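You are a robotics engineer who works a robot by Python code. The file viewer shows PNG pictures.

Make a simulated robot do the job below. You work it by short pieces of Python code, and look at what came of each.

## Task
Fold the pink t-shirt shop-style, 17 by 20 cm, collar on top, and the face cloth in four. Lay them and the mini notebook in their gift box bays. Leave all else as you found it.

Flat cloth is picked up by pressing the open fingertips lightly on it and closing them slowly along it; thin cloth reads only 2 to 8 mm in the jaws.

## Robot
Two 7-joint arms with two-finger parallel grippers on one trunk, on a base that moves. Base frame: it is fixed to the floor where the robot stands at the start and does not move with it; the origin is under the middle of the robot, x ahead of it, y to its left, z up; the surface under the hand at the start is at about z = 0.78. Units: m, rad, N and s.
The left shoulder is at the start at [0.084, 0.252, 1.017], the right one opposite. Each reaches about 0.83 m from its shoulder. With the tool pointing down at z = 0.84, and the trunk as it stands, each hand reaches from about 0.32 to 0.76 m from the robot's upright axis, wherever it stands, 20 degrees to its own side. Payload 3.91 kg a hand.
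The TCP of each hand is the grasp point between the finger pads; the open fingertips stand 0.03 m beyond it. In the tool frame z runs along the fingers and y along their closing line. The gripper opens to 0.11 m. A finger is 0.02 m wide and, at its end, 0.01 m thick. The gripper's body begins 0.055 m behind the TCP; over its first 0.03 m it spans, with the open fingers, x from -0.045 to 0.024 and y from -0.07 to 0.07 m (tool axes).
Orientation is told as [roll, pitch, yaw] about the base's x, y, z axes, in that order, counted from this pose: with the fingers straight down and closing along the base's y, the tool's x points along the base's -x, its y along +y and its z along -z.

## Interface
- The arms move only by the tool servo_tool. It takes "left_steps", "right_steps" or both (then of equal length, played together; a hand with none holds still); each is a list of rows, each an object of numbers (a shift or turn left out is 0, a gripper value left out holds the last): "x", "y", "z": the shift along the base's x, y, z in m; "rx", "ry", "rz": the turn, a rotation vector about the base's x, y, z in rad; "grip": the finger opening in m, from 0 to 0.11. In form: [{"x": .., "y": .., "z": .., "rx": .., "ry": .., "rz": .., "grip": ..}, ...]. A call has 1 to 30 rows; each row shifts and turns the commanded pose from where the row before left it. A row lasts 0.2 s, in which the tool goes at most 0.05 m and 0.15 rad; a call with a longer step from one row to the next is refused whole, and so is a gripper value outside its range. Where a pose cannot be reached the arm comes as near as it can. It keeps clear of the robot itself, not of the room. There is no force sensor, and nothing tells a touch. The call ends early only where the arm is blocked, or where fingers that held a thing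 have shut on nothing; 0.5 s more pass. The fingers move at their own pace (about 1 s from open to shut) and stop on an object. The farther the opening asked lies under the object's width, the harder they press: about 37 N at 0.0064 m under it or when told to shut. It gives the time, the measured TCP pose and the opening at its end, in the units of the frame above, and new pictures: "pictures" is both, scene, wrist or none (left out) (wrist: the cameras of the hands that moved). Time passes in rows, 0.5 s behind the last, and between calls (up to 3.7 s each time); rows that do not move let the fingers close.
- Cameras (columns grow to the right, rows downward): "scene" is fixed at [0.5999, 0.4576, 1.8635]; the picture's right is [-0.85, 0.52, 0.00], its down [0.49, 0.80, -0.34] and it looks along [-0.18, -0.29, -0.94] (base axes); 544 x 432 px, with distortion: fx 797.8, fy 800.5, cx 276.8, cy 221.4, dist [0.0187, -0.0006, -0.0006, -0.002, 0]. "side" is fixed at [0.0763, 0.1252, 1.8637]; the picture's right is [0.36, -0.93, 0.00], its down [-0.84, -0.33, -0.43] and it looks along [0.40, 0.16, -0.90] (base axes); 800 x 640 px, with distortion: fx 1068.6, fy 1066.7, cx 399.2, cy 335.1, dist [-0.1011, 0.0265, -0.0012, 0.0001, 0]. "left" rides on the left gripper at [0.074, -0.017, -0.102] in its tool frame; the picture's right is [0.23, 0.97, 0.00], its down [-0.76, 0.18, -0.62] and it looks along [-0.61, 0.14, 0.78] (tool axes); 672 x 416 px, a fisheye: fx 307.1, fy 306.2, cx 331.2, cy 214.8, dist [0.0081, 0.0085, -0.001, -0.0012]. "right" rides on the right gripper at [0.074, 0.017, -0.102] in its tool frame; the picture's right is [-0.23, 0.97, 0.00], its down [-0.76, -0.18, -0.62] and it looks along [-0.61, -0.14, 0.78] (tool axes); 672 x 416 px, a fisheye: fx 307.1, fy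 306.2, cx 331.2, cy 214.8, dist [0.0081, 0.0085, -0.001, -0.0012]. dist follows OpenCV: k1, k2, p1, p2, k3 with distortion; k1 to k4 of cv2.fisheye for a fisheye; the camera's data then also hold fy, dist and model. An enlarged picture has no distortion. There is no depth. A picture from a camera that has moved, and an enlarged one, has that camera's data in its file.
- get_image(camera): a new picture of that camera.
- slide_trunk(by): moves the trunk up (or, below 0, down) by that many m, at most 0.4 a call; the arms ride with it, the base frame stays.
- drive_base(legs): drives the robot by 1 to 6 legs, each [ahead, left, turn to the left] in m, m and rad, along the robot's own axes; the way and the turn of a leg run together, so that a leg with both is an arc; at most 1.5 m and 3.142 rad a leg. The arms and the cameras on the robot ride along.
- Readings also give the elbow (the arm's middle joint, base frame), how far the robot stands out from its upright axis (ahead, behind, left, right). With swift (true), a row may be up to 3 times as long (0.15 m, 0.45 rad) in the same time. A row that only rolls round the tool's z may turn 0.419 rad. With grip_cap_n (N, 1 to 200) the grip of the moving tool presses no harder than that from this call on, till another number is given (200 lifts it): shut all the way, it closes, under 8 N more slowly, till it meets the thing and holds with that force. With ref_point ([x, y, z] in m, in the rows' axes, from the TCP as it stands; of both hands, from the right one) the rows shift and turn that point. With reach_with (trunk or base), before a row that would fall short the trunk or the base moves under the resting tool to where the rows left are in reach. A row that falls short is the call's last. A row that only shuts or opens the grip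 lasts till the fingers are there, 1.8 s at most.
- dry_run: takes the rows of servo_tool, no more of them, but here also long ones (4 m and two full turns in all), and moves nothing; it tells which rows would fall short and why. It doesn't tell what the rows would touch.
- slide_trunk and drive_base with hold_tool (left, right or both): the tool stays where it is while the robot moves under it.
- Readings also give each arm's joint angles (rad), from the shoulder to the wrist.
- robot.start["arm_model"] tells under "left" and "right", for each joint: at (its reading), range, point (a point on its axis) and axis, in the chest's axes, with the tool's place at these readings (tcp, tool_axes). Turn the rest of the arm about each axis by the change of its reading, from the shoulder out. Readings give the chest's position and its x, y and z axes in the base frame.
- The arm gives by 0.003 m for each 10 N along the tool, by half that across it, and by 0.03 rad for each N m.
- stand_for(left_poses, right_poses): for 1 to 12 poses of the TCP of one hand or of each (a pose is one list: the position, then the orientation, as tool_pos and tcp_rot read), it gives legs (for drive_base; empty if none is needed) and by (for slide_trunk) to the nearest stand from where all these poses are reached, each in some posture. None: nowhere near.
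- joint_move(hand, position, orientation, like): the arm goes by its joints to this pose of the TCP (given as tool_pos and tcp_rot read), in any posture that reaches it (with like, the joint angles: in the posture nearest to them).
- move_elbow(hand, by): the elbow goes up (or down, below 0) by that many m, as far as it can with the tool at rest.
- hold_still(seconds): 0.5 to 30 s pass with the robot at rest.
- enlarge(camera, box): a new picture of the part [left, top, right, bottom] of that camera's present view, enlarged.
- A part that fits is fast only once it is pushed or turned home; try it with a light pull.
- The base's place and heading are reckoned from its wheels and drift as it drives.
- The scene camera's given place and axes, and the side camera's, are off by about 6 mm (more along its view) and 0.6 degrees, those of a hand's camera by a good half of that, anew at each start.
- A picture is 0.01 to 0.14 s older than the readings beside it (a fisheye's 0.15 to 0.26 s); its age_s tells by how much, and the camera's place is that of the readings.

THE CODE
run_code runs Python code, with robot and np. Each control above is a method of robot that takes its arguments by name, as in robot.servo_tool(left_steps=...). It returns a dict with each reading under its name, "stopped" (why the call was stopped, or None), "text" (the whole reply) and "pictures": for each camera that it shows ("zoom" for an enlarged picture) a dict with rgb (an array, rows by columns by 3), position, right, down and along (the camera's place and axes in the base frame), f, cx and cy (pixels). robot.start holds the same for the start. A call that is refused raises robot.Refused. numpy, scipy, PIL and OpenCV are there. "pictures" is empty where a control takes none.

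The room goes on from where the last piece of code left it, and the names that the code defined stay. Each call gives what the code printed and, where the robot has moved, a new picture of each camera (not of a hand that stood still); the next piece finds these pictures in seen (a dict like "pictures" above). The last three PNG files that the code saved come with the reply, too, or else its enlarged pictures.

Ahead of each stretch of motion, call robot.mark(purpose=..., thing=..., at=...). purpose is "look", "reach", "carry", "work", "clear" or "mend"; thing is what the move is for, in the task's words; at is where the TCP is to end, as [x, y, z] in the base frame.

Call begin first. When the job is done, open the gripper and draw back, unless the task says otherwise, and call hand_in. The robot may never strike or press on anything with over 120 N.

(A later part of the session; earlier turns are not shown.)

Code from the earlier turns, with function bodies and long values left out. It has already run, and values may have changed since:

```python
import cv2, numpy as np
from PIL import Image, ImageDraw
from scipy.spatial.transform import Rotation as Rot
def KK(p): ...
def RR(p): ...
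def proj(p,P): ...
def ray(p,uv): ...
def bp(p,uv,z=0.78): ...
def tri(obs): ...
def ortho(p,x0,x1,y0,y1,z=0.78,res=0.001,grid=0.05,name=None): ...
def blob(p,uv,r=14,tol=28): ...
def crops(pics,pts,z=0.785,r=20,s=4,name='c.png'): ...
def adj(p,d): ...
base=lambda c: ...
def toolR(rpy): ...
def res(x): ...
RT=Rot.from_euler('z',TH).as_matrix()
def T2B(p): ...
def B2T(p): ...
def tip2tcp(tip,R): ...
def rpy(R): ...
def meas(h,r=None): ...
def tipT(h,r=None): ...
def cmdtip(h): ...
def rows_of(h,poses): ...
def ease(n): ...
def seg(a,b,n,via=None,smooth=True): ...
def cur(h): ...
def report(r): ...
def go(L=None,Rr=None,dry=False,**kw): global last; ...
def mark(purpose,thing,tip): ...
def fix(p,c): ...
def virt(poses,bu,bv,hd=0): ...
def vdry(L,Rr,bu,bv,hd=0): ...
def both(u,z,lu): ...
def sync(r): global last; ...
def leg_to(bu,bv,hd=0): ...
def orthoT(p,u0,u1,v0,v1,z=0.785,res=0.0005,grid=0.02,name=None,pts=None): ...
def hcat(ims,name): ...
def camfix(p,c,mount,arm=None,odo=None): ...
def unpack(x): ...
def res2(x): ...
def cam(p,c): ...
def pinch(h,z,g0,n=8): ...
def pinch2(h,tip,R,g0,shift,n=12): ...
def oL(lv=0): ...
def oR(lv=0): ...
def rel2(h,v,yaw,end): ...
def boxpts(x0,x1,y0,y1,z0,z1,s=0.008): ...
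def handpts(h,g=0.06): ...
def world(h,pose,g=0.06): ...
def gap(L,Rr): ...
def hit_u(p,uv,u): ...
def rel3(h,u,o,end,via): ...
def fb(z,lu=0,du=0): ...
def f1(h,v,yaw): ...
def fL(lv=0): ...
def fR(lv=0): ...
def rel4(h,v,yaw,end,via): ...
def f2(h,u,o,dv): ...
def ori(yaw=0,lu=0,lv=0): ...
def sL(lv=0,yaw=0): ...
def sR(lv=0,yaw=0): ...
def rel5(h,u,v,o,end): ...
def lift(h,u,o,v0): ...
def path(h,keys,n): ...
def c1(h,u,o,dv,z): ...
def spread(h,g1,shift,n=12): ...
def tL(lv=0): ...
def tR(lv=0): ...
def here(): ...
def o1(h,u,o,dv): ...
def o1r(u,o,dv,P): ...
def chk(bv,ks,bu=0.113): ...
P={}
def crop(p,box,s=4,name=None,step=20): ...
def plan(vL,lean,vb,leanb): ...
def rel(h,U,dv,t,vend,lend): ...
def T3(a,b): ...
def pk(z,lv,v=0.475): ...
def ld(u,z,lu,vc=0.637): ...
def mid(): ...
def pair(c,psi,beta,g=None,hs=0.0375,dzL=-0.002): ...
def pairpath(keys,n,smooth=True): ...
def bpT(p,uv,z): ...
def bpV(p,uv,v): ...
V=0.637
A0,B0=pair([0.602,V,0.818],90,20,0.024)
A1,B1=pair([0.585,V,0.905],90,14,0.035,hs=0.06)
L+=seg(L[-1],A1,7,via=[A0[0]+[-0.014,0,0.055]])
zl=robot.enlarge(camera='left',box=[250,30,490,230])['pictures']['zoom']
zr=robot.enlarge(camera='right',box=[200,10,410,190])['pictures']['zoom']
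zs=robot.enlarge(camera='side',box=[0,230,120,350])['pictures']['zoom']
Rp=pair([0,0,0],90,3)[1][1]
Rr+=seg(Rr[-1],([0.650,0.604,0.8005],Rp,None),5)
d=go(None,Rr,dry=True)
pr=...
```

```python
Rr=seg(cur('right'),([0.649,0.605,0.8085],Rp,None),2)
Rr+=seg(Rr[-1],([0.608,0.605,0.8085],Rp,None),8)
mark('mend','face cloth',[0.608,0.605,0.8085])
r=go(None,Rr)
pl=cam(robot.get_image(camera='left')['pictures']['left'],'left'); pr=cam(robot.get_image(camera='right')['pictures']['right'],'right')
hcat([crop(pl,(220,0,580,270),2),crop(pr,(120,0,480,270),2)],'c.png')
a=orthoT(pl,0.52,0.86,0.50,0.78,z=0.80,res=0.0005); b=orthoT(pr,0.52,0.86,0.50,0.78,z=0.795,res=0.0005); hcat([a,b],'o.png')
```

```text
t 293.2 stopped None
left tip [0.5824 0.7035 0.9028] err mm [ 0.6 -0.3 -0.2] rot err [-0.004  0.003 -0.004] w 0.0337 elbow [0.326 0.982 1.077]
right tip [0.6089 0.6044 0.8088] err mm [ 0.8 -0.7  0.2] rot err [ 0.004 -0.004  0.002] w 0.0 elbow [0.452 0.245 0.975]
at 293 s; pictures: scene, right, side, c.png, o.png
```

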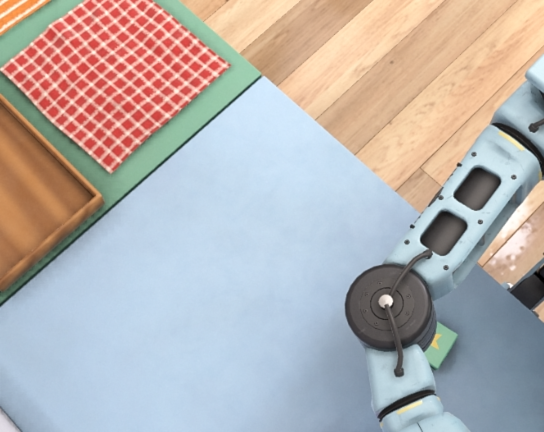

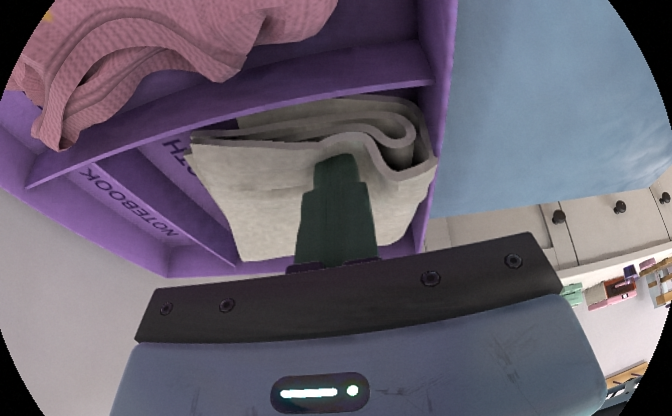

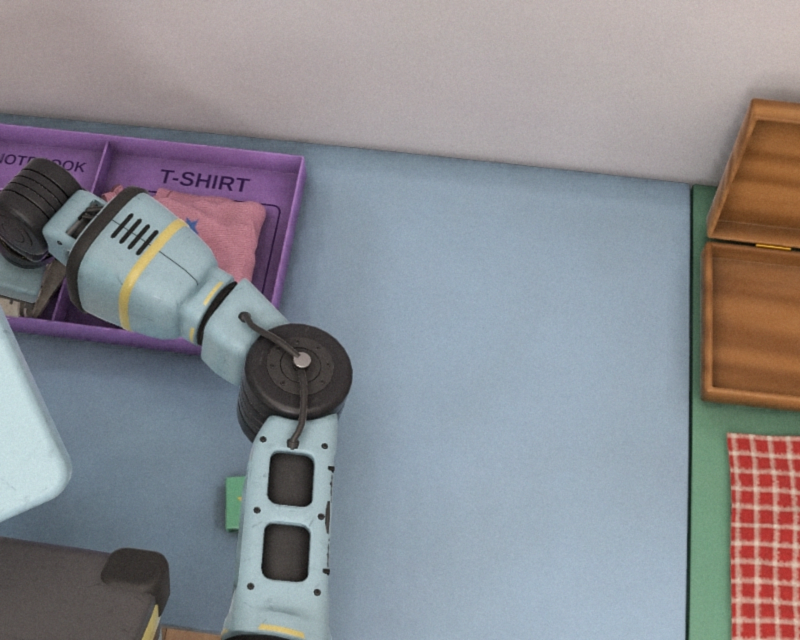

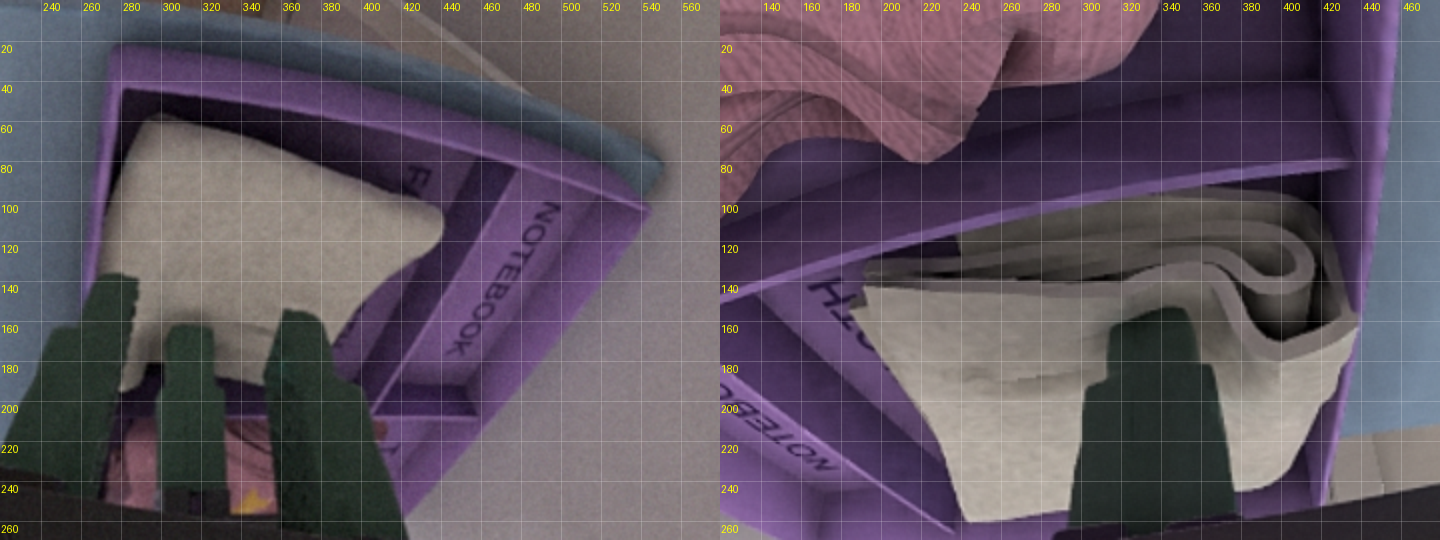

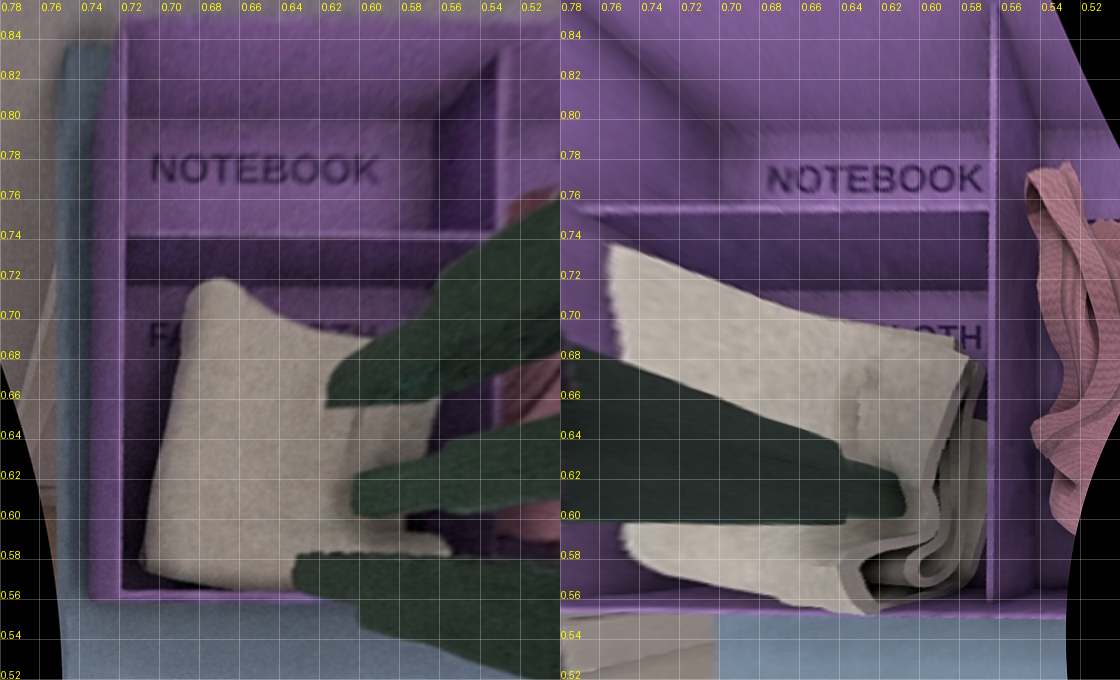

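```python
Rr=seg(cur('right'),([0.609,0.605,0.801],Rp,None),2)
Rr+=seg(Rr[-1],([0.632,0.606,0.801],Rp,None),6)
Rr+=seg(Rr[-1],([0.615,0.595,0.875],Rp,None),6,via=[[0.632,0.606,0.85]])
mark('mend','face cloth',[0.632,0.606,0.801])
r=go(None,Rr)
pl=cam(robot.get_image(camera='left')['pictures']['left'],'left'); pr=cam(robot.get_image(camera='right')['pictures']['right'],'right')
hcat([crop(pl,(220,0,580,270),2),crop(pr,(120,0,480,270),2)],'c.png')
a=orthoT(pl,0.52,0.86,0.50,0.78,z=0.80,res=0.0005); b=orthoT(pr,0.52,0.86,0.50,0.78,z=0.795,res=0.0005); hcat([a,b],'o.png')
```

```text
t 296.5 stopped None
left tip [0.5824 0.7036 0.9028] err mm [ 0.6 -0.3 -0.2] rot err [-0.004  0.003 -0.004] w 0.0337 elbow [0.326 0.982 1.076]
right tip [0.6155 0.5941 0.8753] err mm [ 0.5 -1.   0.2] rot err [ 0.004 -0.003  0.001] w 0.0 elbow [0.455 0.241 1.011]
at 296 s; pictures: scene, right, side, c.png, o.png
```

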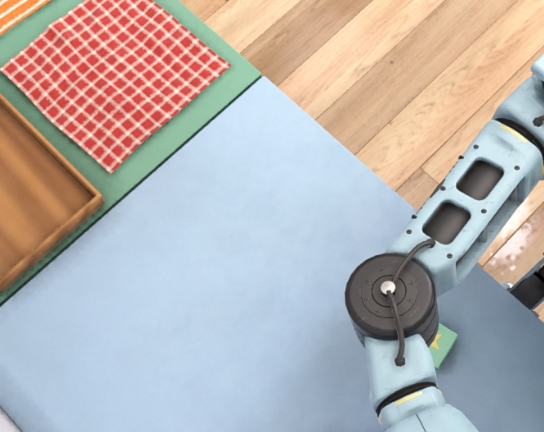

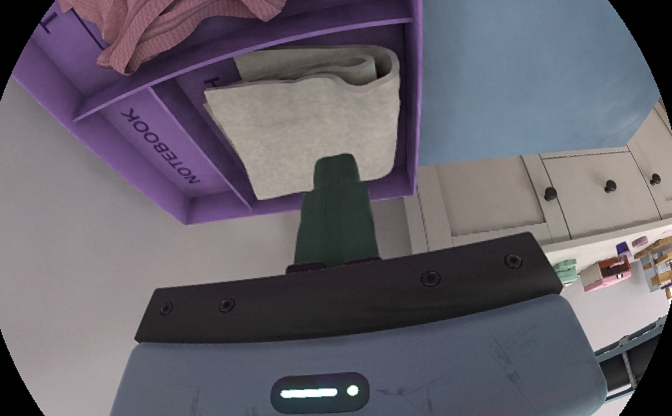

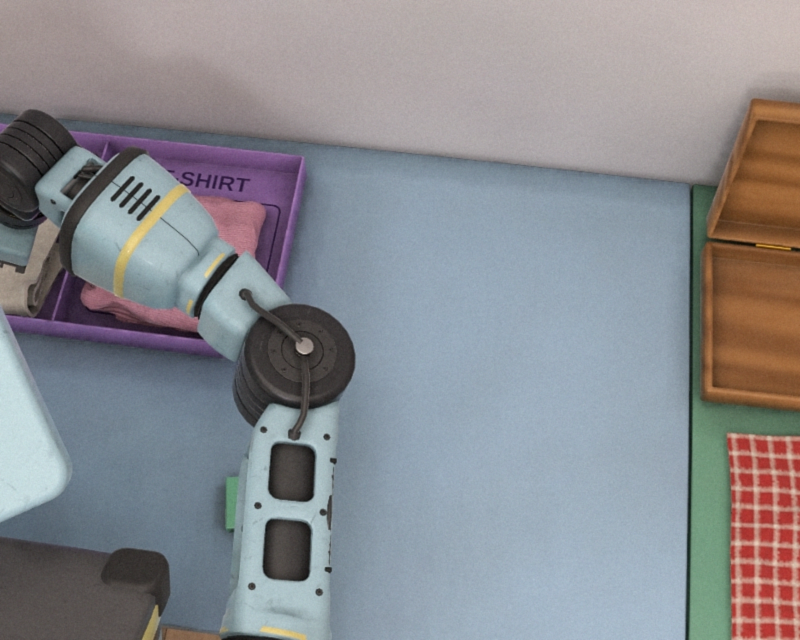

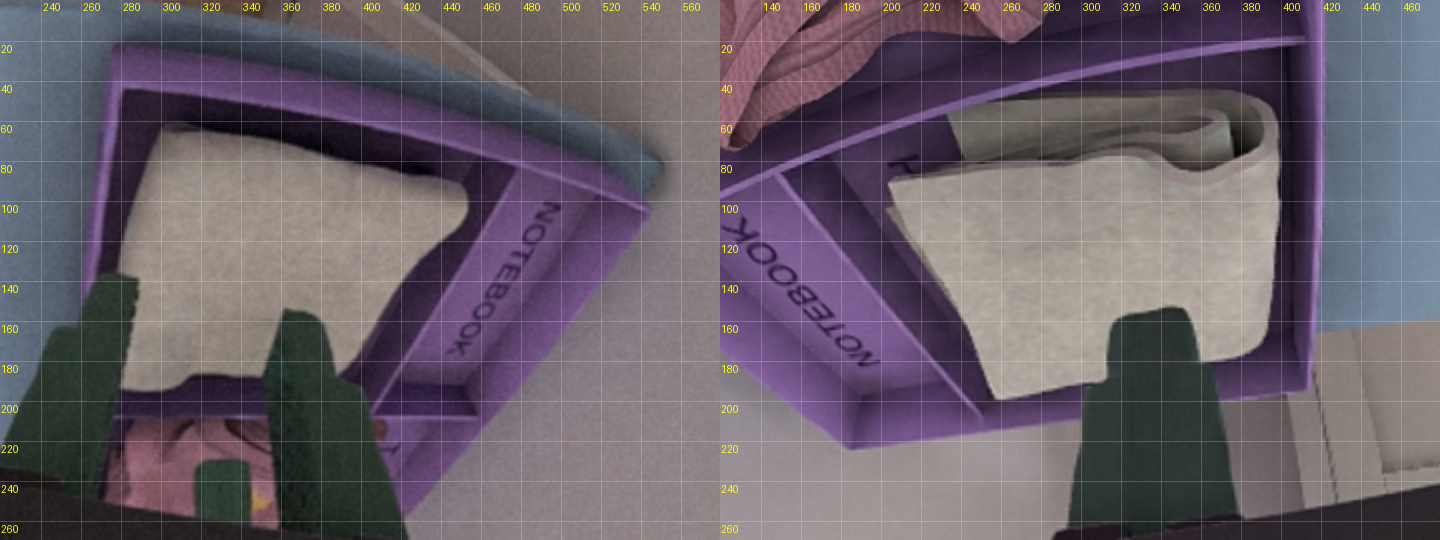

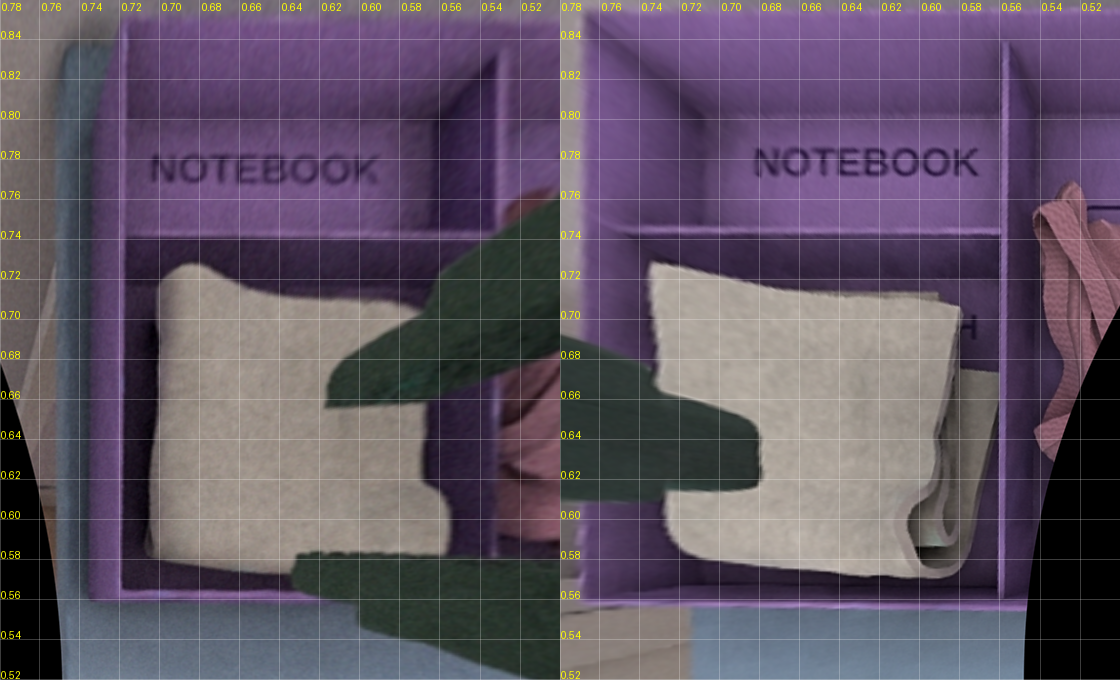

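```python
for n,a_,b_ in [('top L corner',(452,100),(258,198)),('bulb top',(292,194),(362,85))]: print(n,T3(a_,b_))
psc=cam(P['scene'],'scene')
orthoT(psc,0.34,0.46,0.24,0.36,z=0.805,res=0.0002,grid=0.01,name='nb.png')
def Rz(a): return RT@Rot.from_euler('z',a,degrees=True).as_matrix()@RT.T
NB=[0.397,0.298]
for lam in [0,10,20]:
  for b in [(0.039,0.47),(0.04,0.60)]:
    pickR=[([NB[0],NB[1],0.88],Rz(10)@ori(0,-lam,0),0.085),([NB[0],NB[1],0.792],Rz(10)@ori(0,-lam,0),0.085)]
    place=[([0.6,0.5,0.9],ori(0,-lam,0),0.085),([0.772,0.633,0.87],ori(0,-lam,0),0.085),([0.772,0.633,0.797],ori(0,-lam,0),0.085)]
    Lh=[([0.50,b[1]+0.36,0.95],ori(-90,-10,13),None)]
    print(lam,b,'R pick:',vdry(Lh*2,pickR,*b)[:150],'| place:',vdry(Lh*3,place,*b)[:200])
```

```text
top L corner (array([0.7115, 0.7008, 0.8147]), [0.0006, 0.0006])
bulb top (array([0.5938, 0.5835, 0.8227]), [0.0037, 0.0037])
0 (0.039, 0.47) R pick: every row is in reach | place: right hand would fall short: row 2, 3 (row 2: the arm would meet the robot's body; short by 0.158 m and 0.0 rad; no clear posture reaches the last pose from here; it does with the base 0.141 m ahead a
0 (0.04, 0.6) R pick: every row is in reach | place: right hand would fall short: row 2, 3 (row 2: the arm is stretched; short by 0.077 m and 0.0 rad; no clear posture reaches the last pose from here; it does with the base 0.2 m ahead and 0.0 to the lef
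10 (0.039, 0.47) R pick: right hand would fall short: row 2 (row 2: joint 4 at its end (1 is at the shoulder); short by 0.066 m and 0.0 rad; the last pose is in reach with the | place: right hand would fall short: row 2, 3 (row 2: the arm would meet the robot's body; short by 0.13 m and 0.0 rad; no clear posture reaches the last pose from here; it does with the base 0.141 m ahead an
10 (0.04, 0.6) R pick: right hand would fall short: row 2 (row 2: joint 4 at its end (1 is at the shoulder); short by 0.086 m and 0.0 rad; the last pose is in reach with the | place: right hand would fall short: row 2, 3 (row 2: the arm is stretched; short by 0.041 m and 0.0 rad; no clear posture reaches the last pose from here; it does with the base 0.1 m ahead and 0.0 to the lef
20 (0.039, 0.47) R pick: right hand would fall short: row 1, 2 (row 1: joint 4 at its end (1 is at the shoulder); short by 0.045 m and 0.175 rad; the last pose is in reach wit | place: right hand would fall short: row 2, 3 (row 2: the arm would meet the robot's body; short by 0.104 m and 0.0 rad; no clear posture reaches the last pose from here; it does with the base 0.2 m ahead and
20 (0.04, 0.6) R pick: right hand would fall short: row 1, 2 (row 1: joint 4 at its end (1 is at the shoulder); short by 0.092 m and 0.279 rad; the last pose is in reach wit | place: right hand would fall short: row 2, 3 (row 2: the arm would meet the robot's body; short by 0.008 m and 0.0 rad; the last pose is in reach with the trunk moved by -0.05 m; with reach_with the robot lo
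at 296 s; pictures: scene, side, nb.png
```

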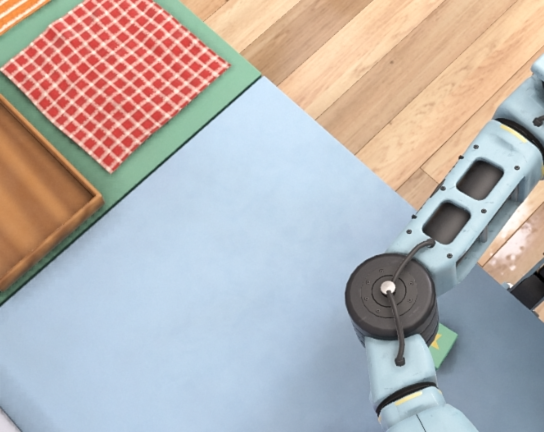

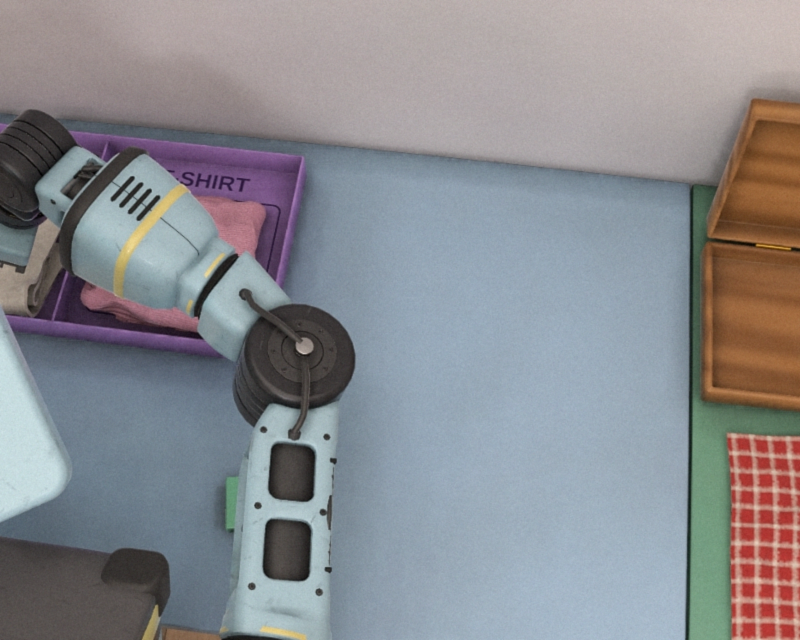

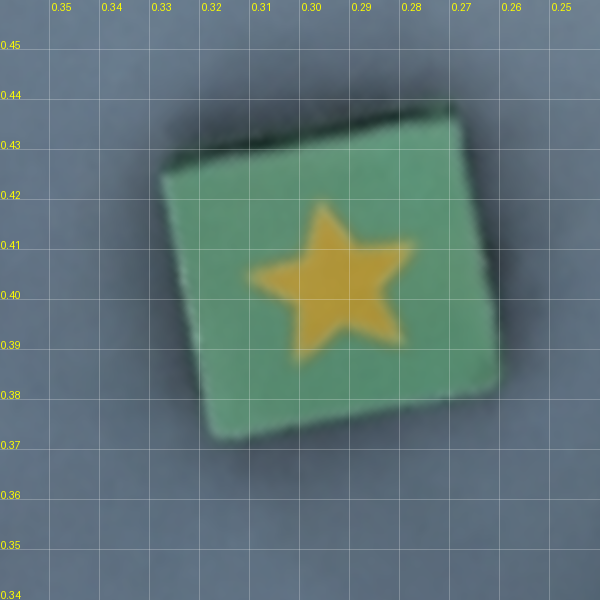

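```python
NB=[0.4035,0.293]
for lam in [20,25,30,35]:
    RL=lambda a: Rz(a)@ori(0,-lam,0)
    Ls=[([0.50,0.50,0.91],RL(-80),0.085),([NB[0],NB[1]+0.05,0.88],RL(-80),0.085),([NB[0],NB[1]+0.007,0.794],RL(-80),0.085),([0.45,0.38,0.89],RL(-70),0.05),([0.62,0.55,0.89],RL(-30),0.05),([0.76,0.642,0.86],RL(0),0.05),([0.772,0.642,0.798],RL(0),0.05)]
    Rs=[([0.52,0.25,0.93],ori(60,-10,-10),None),([0.50,0.08,0.95],ori(30,-10,0),None)]; Rs+=[Rs[-1]]*5
    print(lam,'LEFT',go(Ls,Rs,dry=True)['text'][:0])
    Rs=[([0.50,0.40,0.91],RL(100),0.085),([NB[0],NB[1]-0.04,0.88],RL(100),0.085),([NB[0],NB[1],0.794],RL(100),0.085)]
    print(lam,'RIGHT pick',go(None,Rs,dry=True)['text'][:0])
```

```text
[(np.float64(0.233), np.float64(0.698)), (np.float64(0.357), np.float64(0.584))] every row is in reach
20 LEFT 
[(np.float64(0.226), np.float64(0.193))] every row is in reach
20 RIGHT pick 
[(np.float64(0.232), np.float64(0.698)), (np.float64(0.357), np.float64(0.584))] every row is in reach
25 LEFT 
[(np.float64(0.227), np.float64(0.183))] every row is in reach
25 RIGHT pick 
[(np.float64(0.23), np.float64(0.698)), (np.float64(0.357), np.float64(0.584))] every row is in reach
30 LEFT 
[(np.float64(0.229), np.float64(0.212))] every row is in reach
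30 RIGHT pick 
[(np.float64(0.229), np.float64(0.698)), (np.float64(0.357), np.float64(0.584))] every row is in reach
35 LEFT 
[(np.float64(0.231), np.float64(0.268))] every row is in reach
35 RIGHT pick
at 296 s; pictures: scene, side
```

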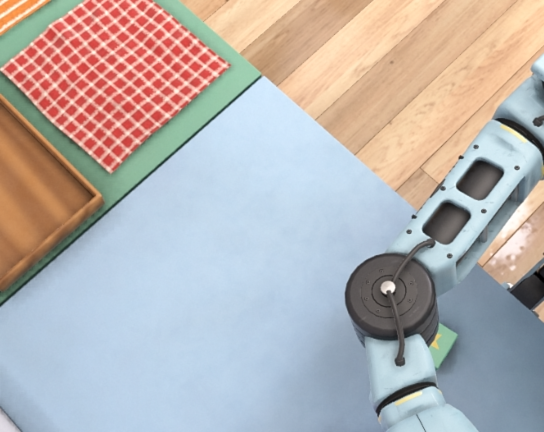

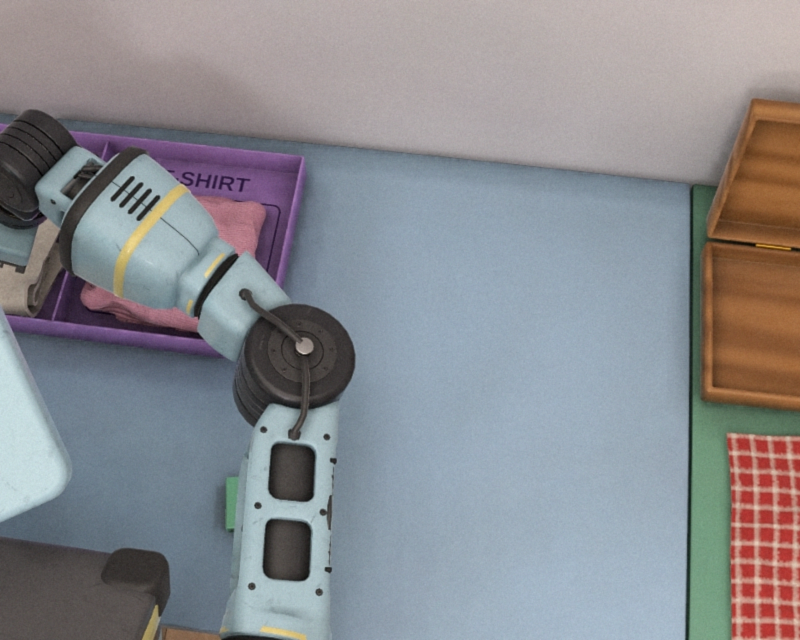

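```python
lam=22
RL=lambda a: Rz(a)@ori(0,-lam,0)
Rg=RL(-79.5); ax=(Rg[:,2]@RT)   # finger direction in table axes
G=np.array([NB[0]-0.003,NB[1]+0.007,0.7925])
pre=G-ax*0.06
L=[cur('left')]*2+seg(cur('left'),(pre,Rg,0.085),17,via=[[0.47,0.50,0.92]])
L[0]=(L[0][0],L[0][1],0.035);L[1]=L[0]
L=[(p,R,float(g)) for (p,R,_),g in zip(L,np.linspace(0.035,0.085,len(L)))]
Rr=seg(cur('right'),([0.51,0.10,0.95],ori(50,-8,-8),0.06),19,via=[[0.58,0.45,0.95]])
Rr=[(p,R,float(g)) for (p,R,_),g in zip(Rr,np.linspace(0.0,0.06,len(Rr)))]
d=go(L,Rr,dry=True); print(gap(L,Rr).min(), np.round(pre,3))
if 'every row' in d['text'] and gap(L,Rr).min()>0.03:
    mark('reach','mini notebook',G)
    r=go(L,Rr)
    pl=cam(robot.get_image(camera='left')['pictures']['left'],'left'); pr=cam(robot.get_image(camera='right')['pictures']['right'],'right')
    hcat([orthoT(p,0.34,0.46,0.24,0.36,z=0.805,res=0.0002,grid=0.01) for p in (pl,pr)],'nb.png')
```

```text
[(np.float64(0.031), np.float64(0.024)), (np.float64(0.036), np.float64(0.049))] every row is in reach
0.06 [0.396 0.322 0.848]
t 300.9 stopped None
left tip [0.3969 0.3217 0.8478] err mm [ 0.4 -0.3 -0.3] rot err [-0.    -0.004 -0.002] w 0.0855 elbow [0.447 0.701 1.094]
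right tip [0.5105 0.0995 0.9509] err mm [ 0.5 -0.5  0.9] rot err [-0.002 -0.002  0.001] w 0.06 elbow [ 0.25  -0.089  1.035]
at 301 s; pictures: scene, right, left, side, nb.png
```

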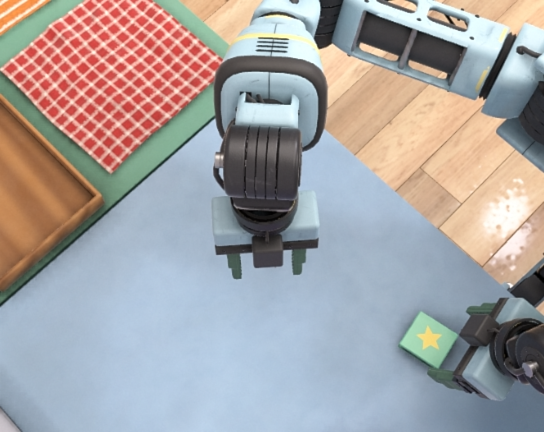

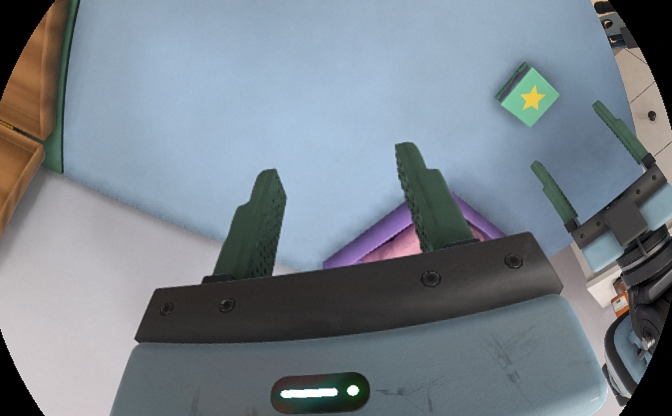

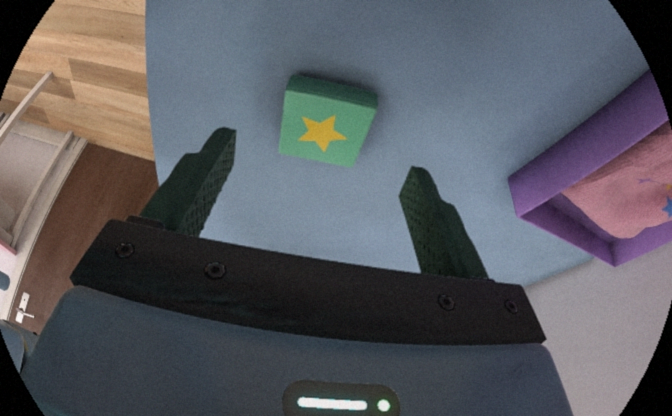

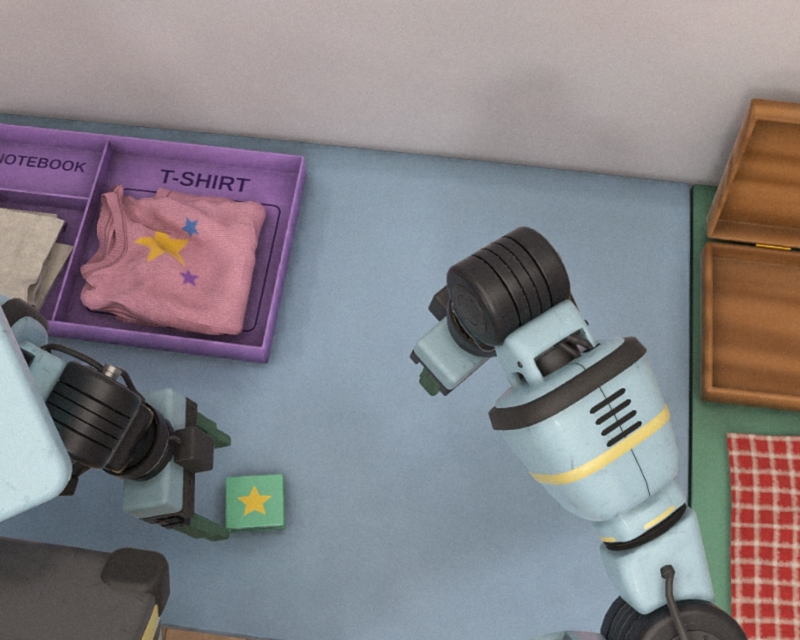

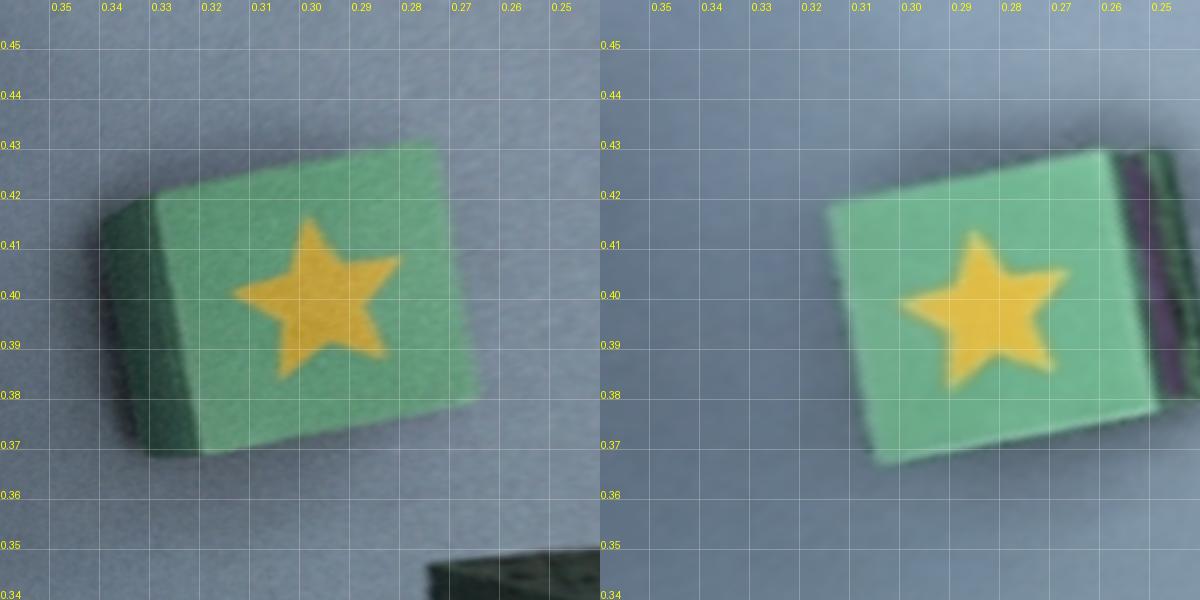

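```python
G=np.array([0.4003,0.294,0.7915])
L=seg(cur('left'),(G,Rg,0.072),7)
L+=[(G,Rg,0.0)]
mark('reach','mini notebook',G)
r=go(L,None,grip_cap_n=14)
```

```text
t 304.7 stopped None
left tip [0.4014 0.2936 0.7909] err mm [ 1.  -0.4 -0.6] rot err [ 0.    -0.005 -0.004] w 0.0555 elbow [0.449 0.669 1.061]
right tip [0.5106 0.0998 0.951 ] err mm [ 0.6 -0.2  1. ] rot err [-0.002 -0.002  0.001] w 0.06 elbow [ 0.25  -0.089  1.036]
at 305 s; pictures: scene, left, side
```

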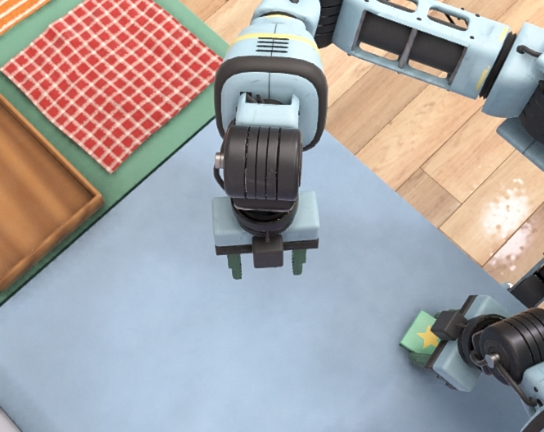

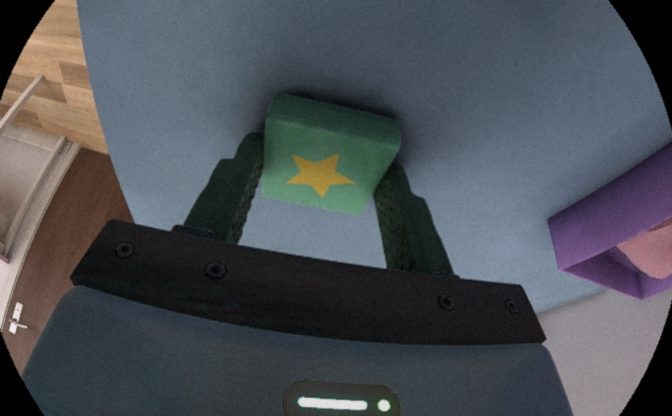

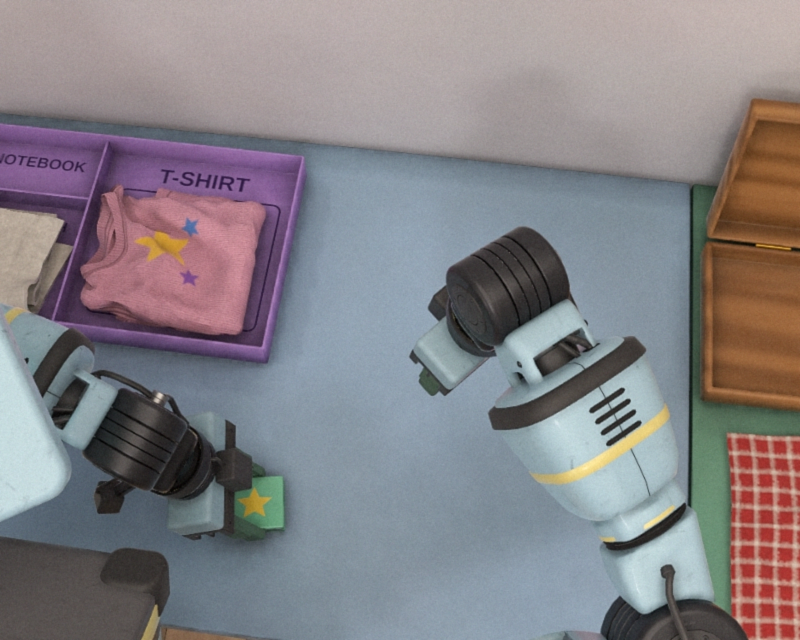

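```python
L=path('left',[([0.415,0.325,0.86],RL(-76),None),([0.53,0.48,0.89],RL(-42),None),([0.69,0.61,0.88],RL(-8),None),([0.768,0.643,0.845],RL(0),None)],22)
d=go(L,None,dry=True); print(max(world('left',p)[:,0].max() for p in L))
if 'every row' in d['text']:
    mark('carry','mini notebook',[0.771,0.643,0.797])
    r=go(L,None)
    pl=cam(robot.get_image(camera='left')['pictures']['left'],'left')
    hcat([orthoT(pl,0.66,0.86,0.53,0.76,z=z,res=0.0004,grid=0.01) for z in (0.789,0.817,0.855)],'o.png')
```

```text
[(np.float64(0.034), np.float64(0.097))] every row is in reach
0.7851871923040113
t 309.7 stopped None
left tip [0.7684 0.6429 0.845 ] err mm [ 0.3 -0.1 -0. ] rot err [ 0.    -0.002 -0.001] w 0.0555 elbow [0.437 0.824 1.07 ]
right tip [0.5105 0.0999 0.9511] err mm [ 0.5 -0.   1.1] rot err [-0.002 -0.002  0.001] w 0.06 elbow [ 0.249 -0.089  1.037]
at 310 s; pictures: scene, left, side, o.png
```

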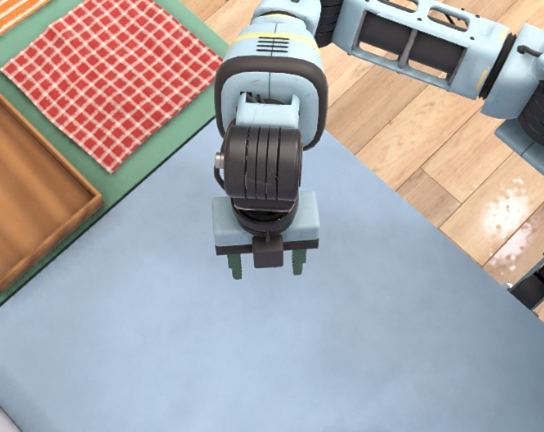

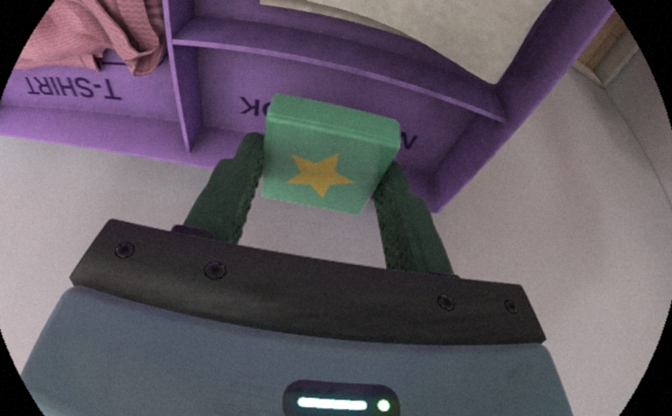

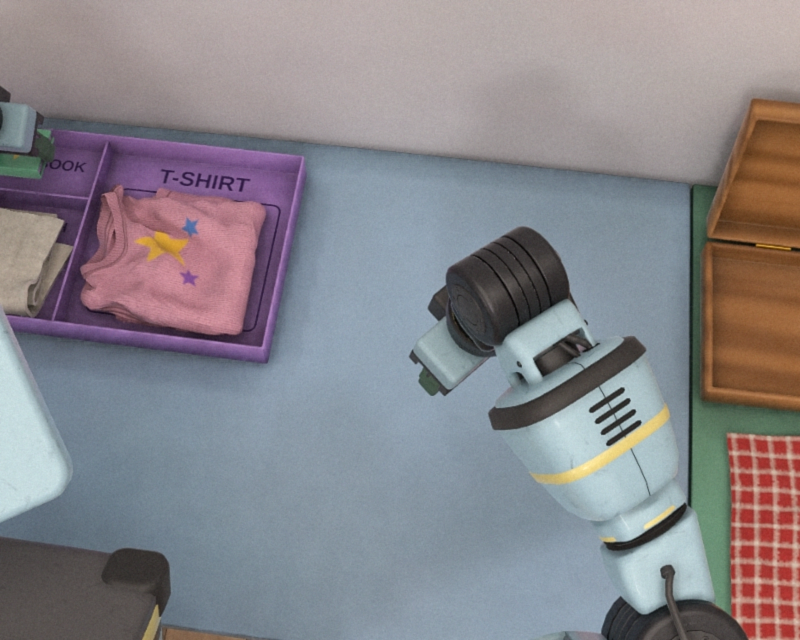

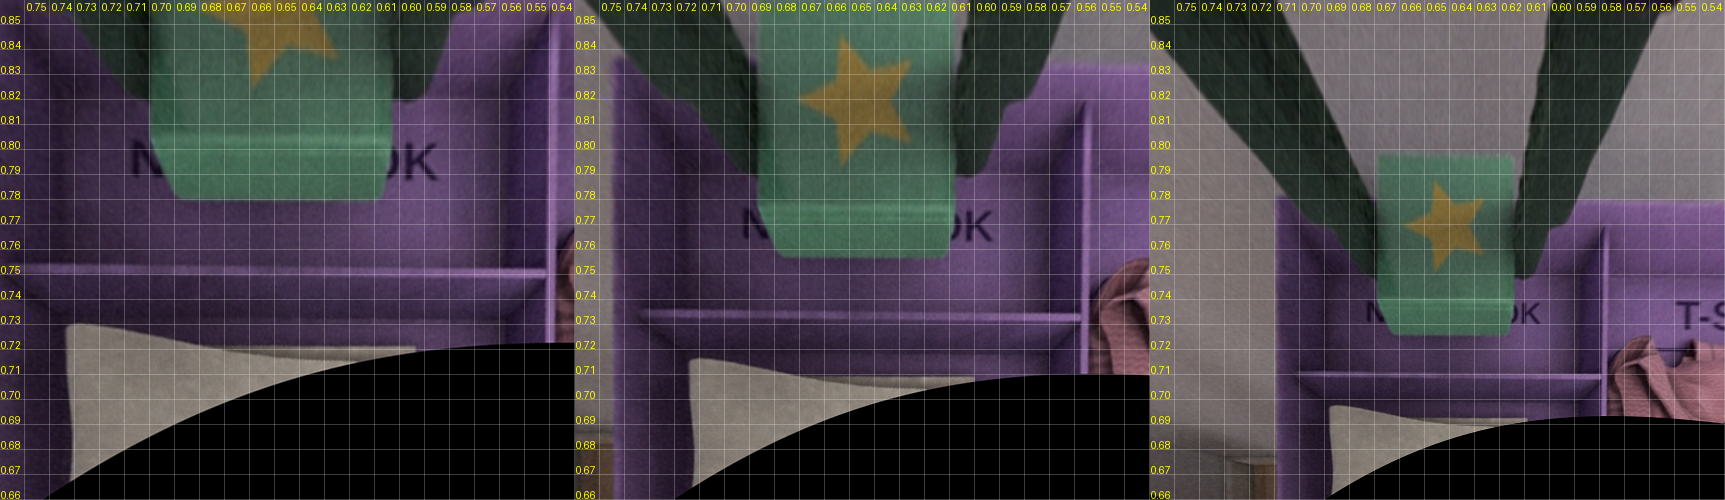

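```python
Pn=np.array([0.776,0.645,0.7962])
L=seg(cur('left'),(Pn,RL(0),None),8,via=[[0.777,0.645,0.83]])
d=go(L,None,dry=True)
if 'every row' in d['text']:
    mark('carry','mini notebook',Pn)
    r=go(L,None)
    pl=cam(robot.get_image(camera='left')['pictures']['left'],'left')
    crop(pl,(140,0,540,260),2,name='c.png')
```

```text
[(np.float64(0.008), np.float64(0.0))] every row is in reach
t 311.6 stopped None
left tip [0.7765 0.6442 0.7994] err mm [ 0.4 -0.8  3.2] rot err [ 0.001 -0.004 -0.001] w 0.0555 elbow [0.441 0.817 1.048]
right tip [0.5101 0.0997 0.9509] err mm [ 0.  -0.2  0.9] rot err [-0.002 -0.002  0.001] w 0.06 elbow [ 0.249 -0.09   1.038]
at 312 s; pictures: scene, left, side, c.png
```

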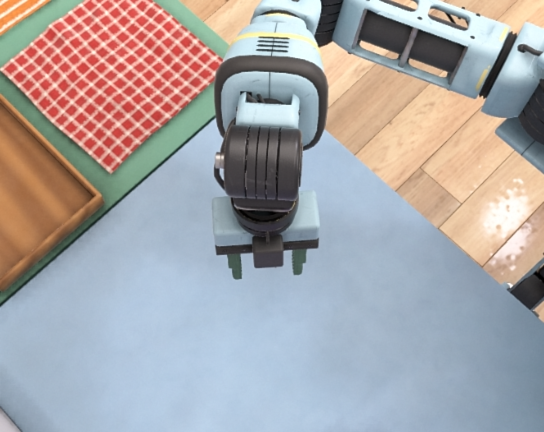

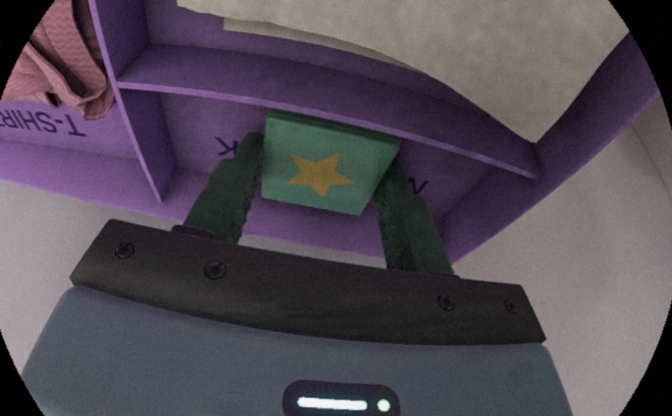

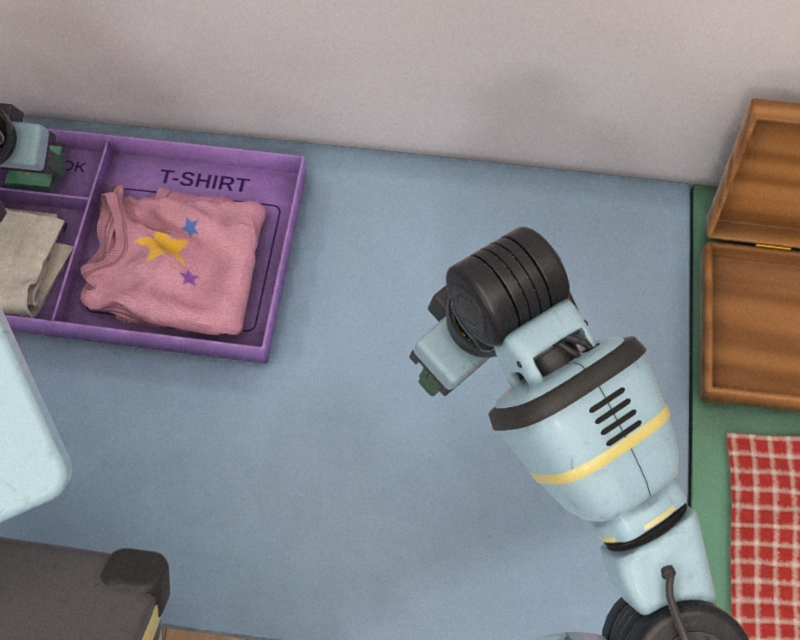

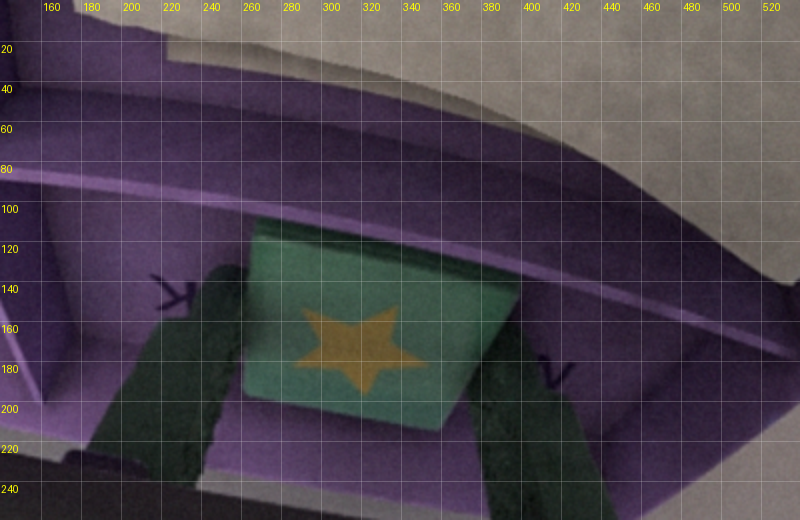

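```python
P1=Pn+[0,0,0.0028]
L=[(Pn+[0,0,0.002],RL(0),0.064),(P1,RL(0),0.076),(P1+[0,0,0.001],RL(0),0.078)]
L+=seg(L[-1],([0.585,0.66,0.975],ori(0,2,0),0.10),13,via=[[0.765,0.645,0.90],[0.70,0.65,0.96]])
d=go(L,None,dry=True)
if 'every row' in d['text']:
    mark('clear','mini notebook',[0.585,0.66,0.975])
    r=go(L,None,grip_cap_n=200)
    pl=cam(robot.get_image(camera='left')['pictures']['left'],'left')
    ps=cam(robot.get_image(camera='side')['pictures']['side'],'side')
    orthoT(pl,0.53,0.85,0.29,0.76,z=0.80,res=0.0005,name='o1.png'); orthoT(ps,0.53,0.85,0.29,0.76,z=0.805,res=0.0005,name='o2.png')
```

```text
[(np.float64(0.025), np.float64(0.04))] every row is in reach
t 315.7 stopped None
left tip [0.5852 0.6597 0.9747] err mm [ 0.  -0.2 -0.3] rot err [-0.001 -0.005 -0.003] w 0.1005 elbow [0.387 0.885 1.142]
right tip [0.5106 0.0998 0.951 ] err mm [ 0.6 -0.2  1. ] rot err [-0.002 -0.002  0.001] w 0.06 elbow [ 0.249 -0.089  1.038]
at 316 s; pictures: scene, left, side, o1.png, o2.png
```

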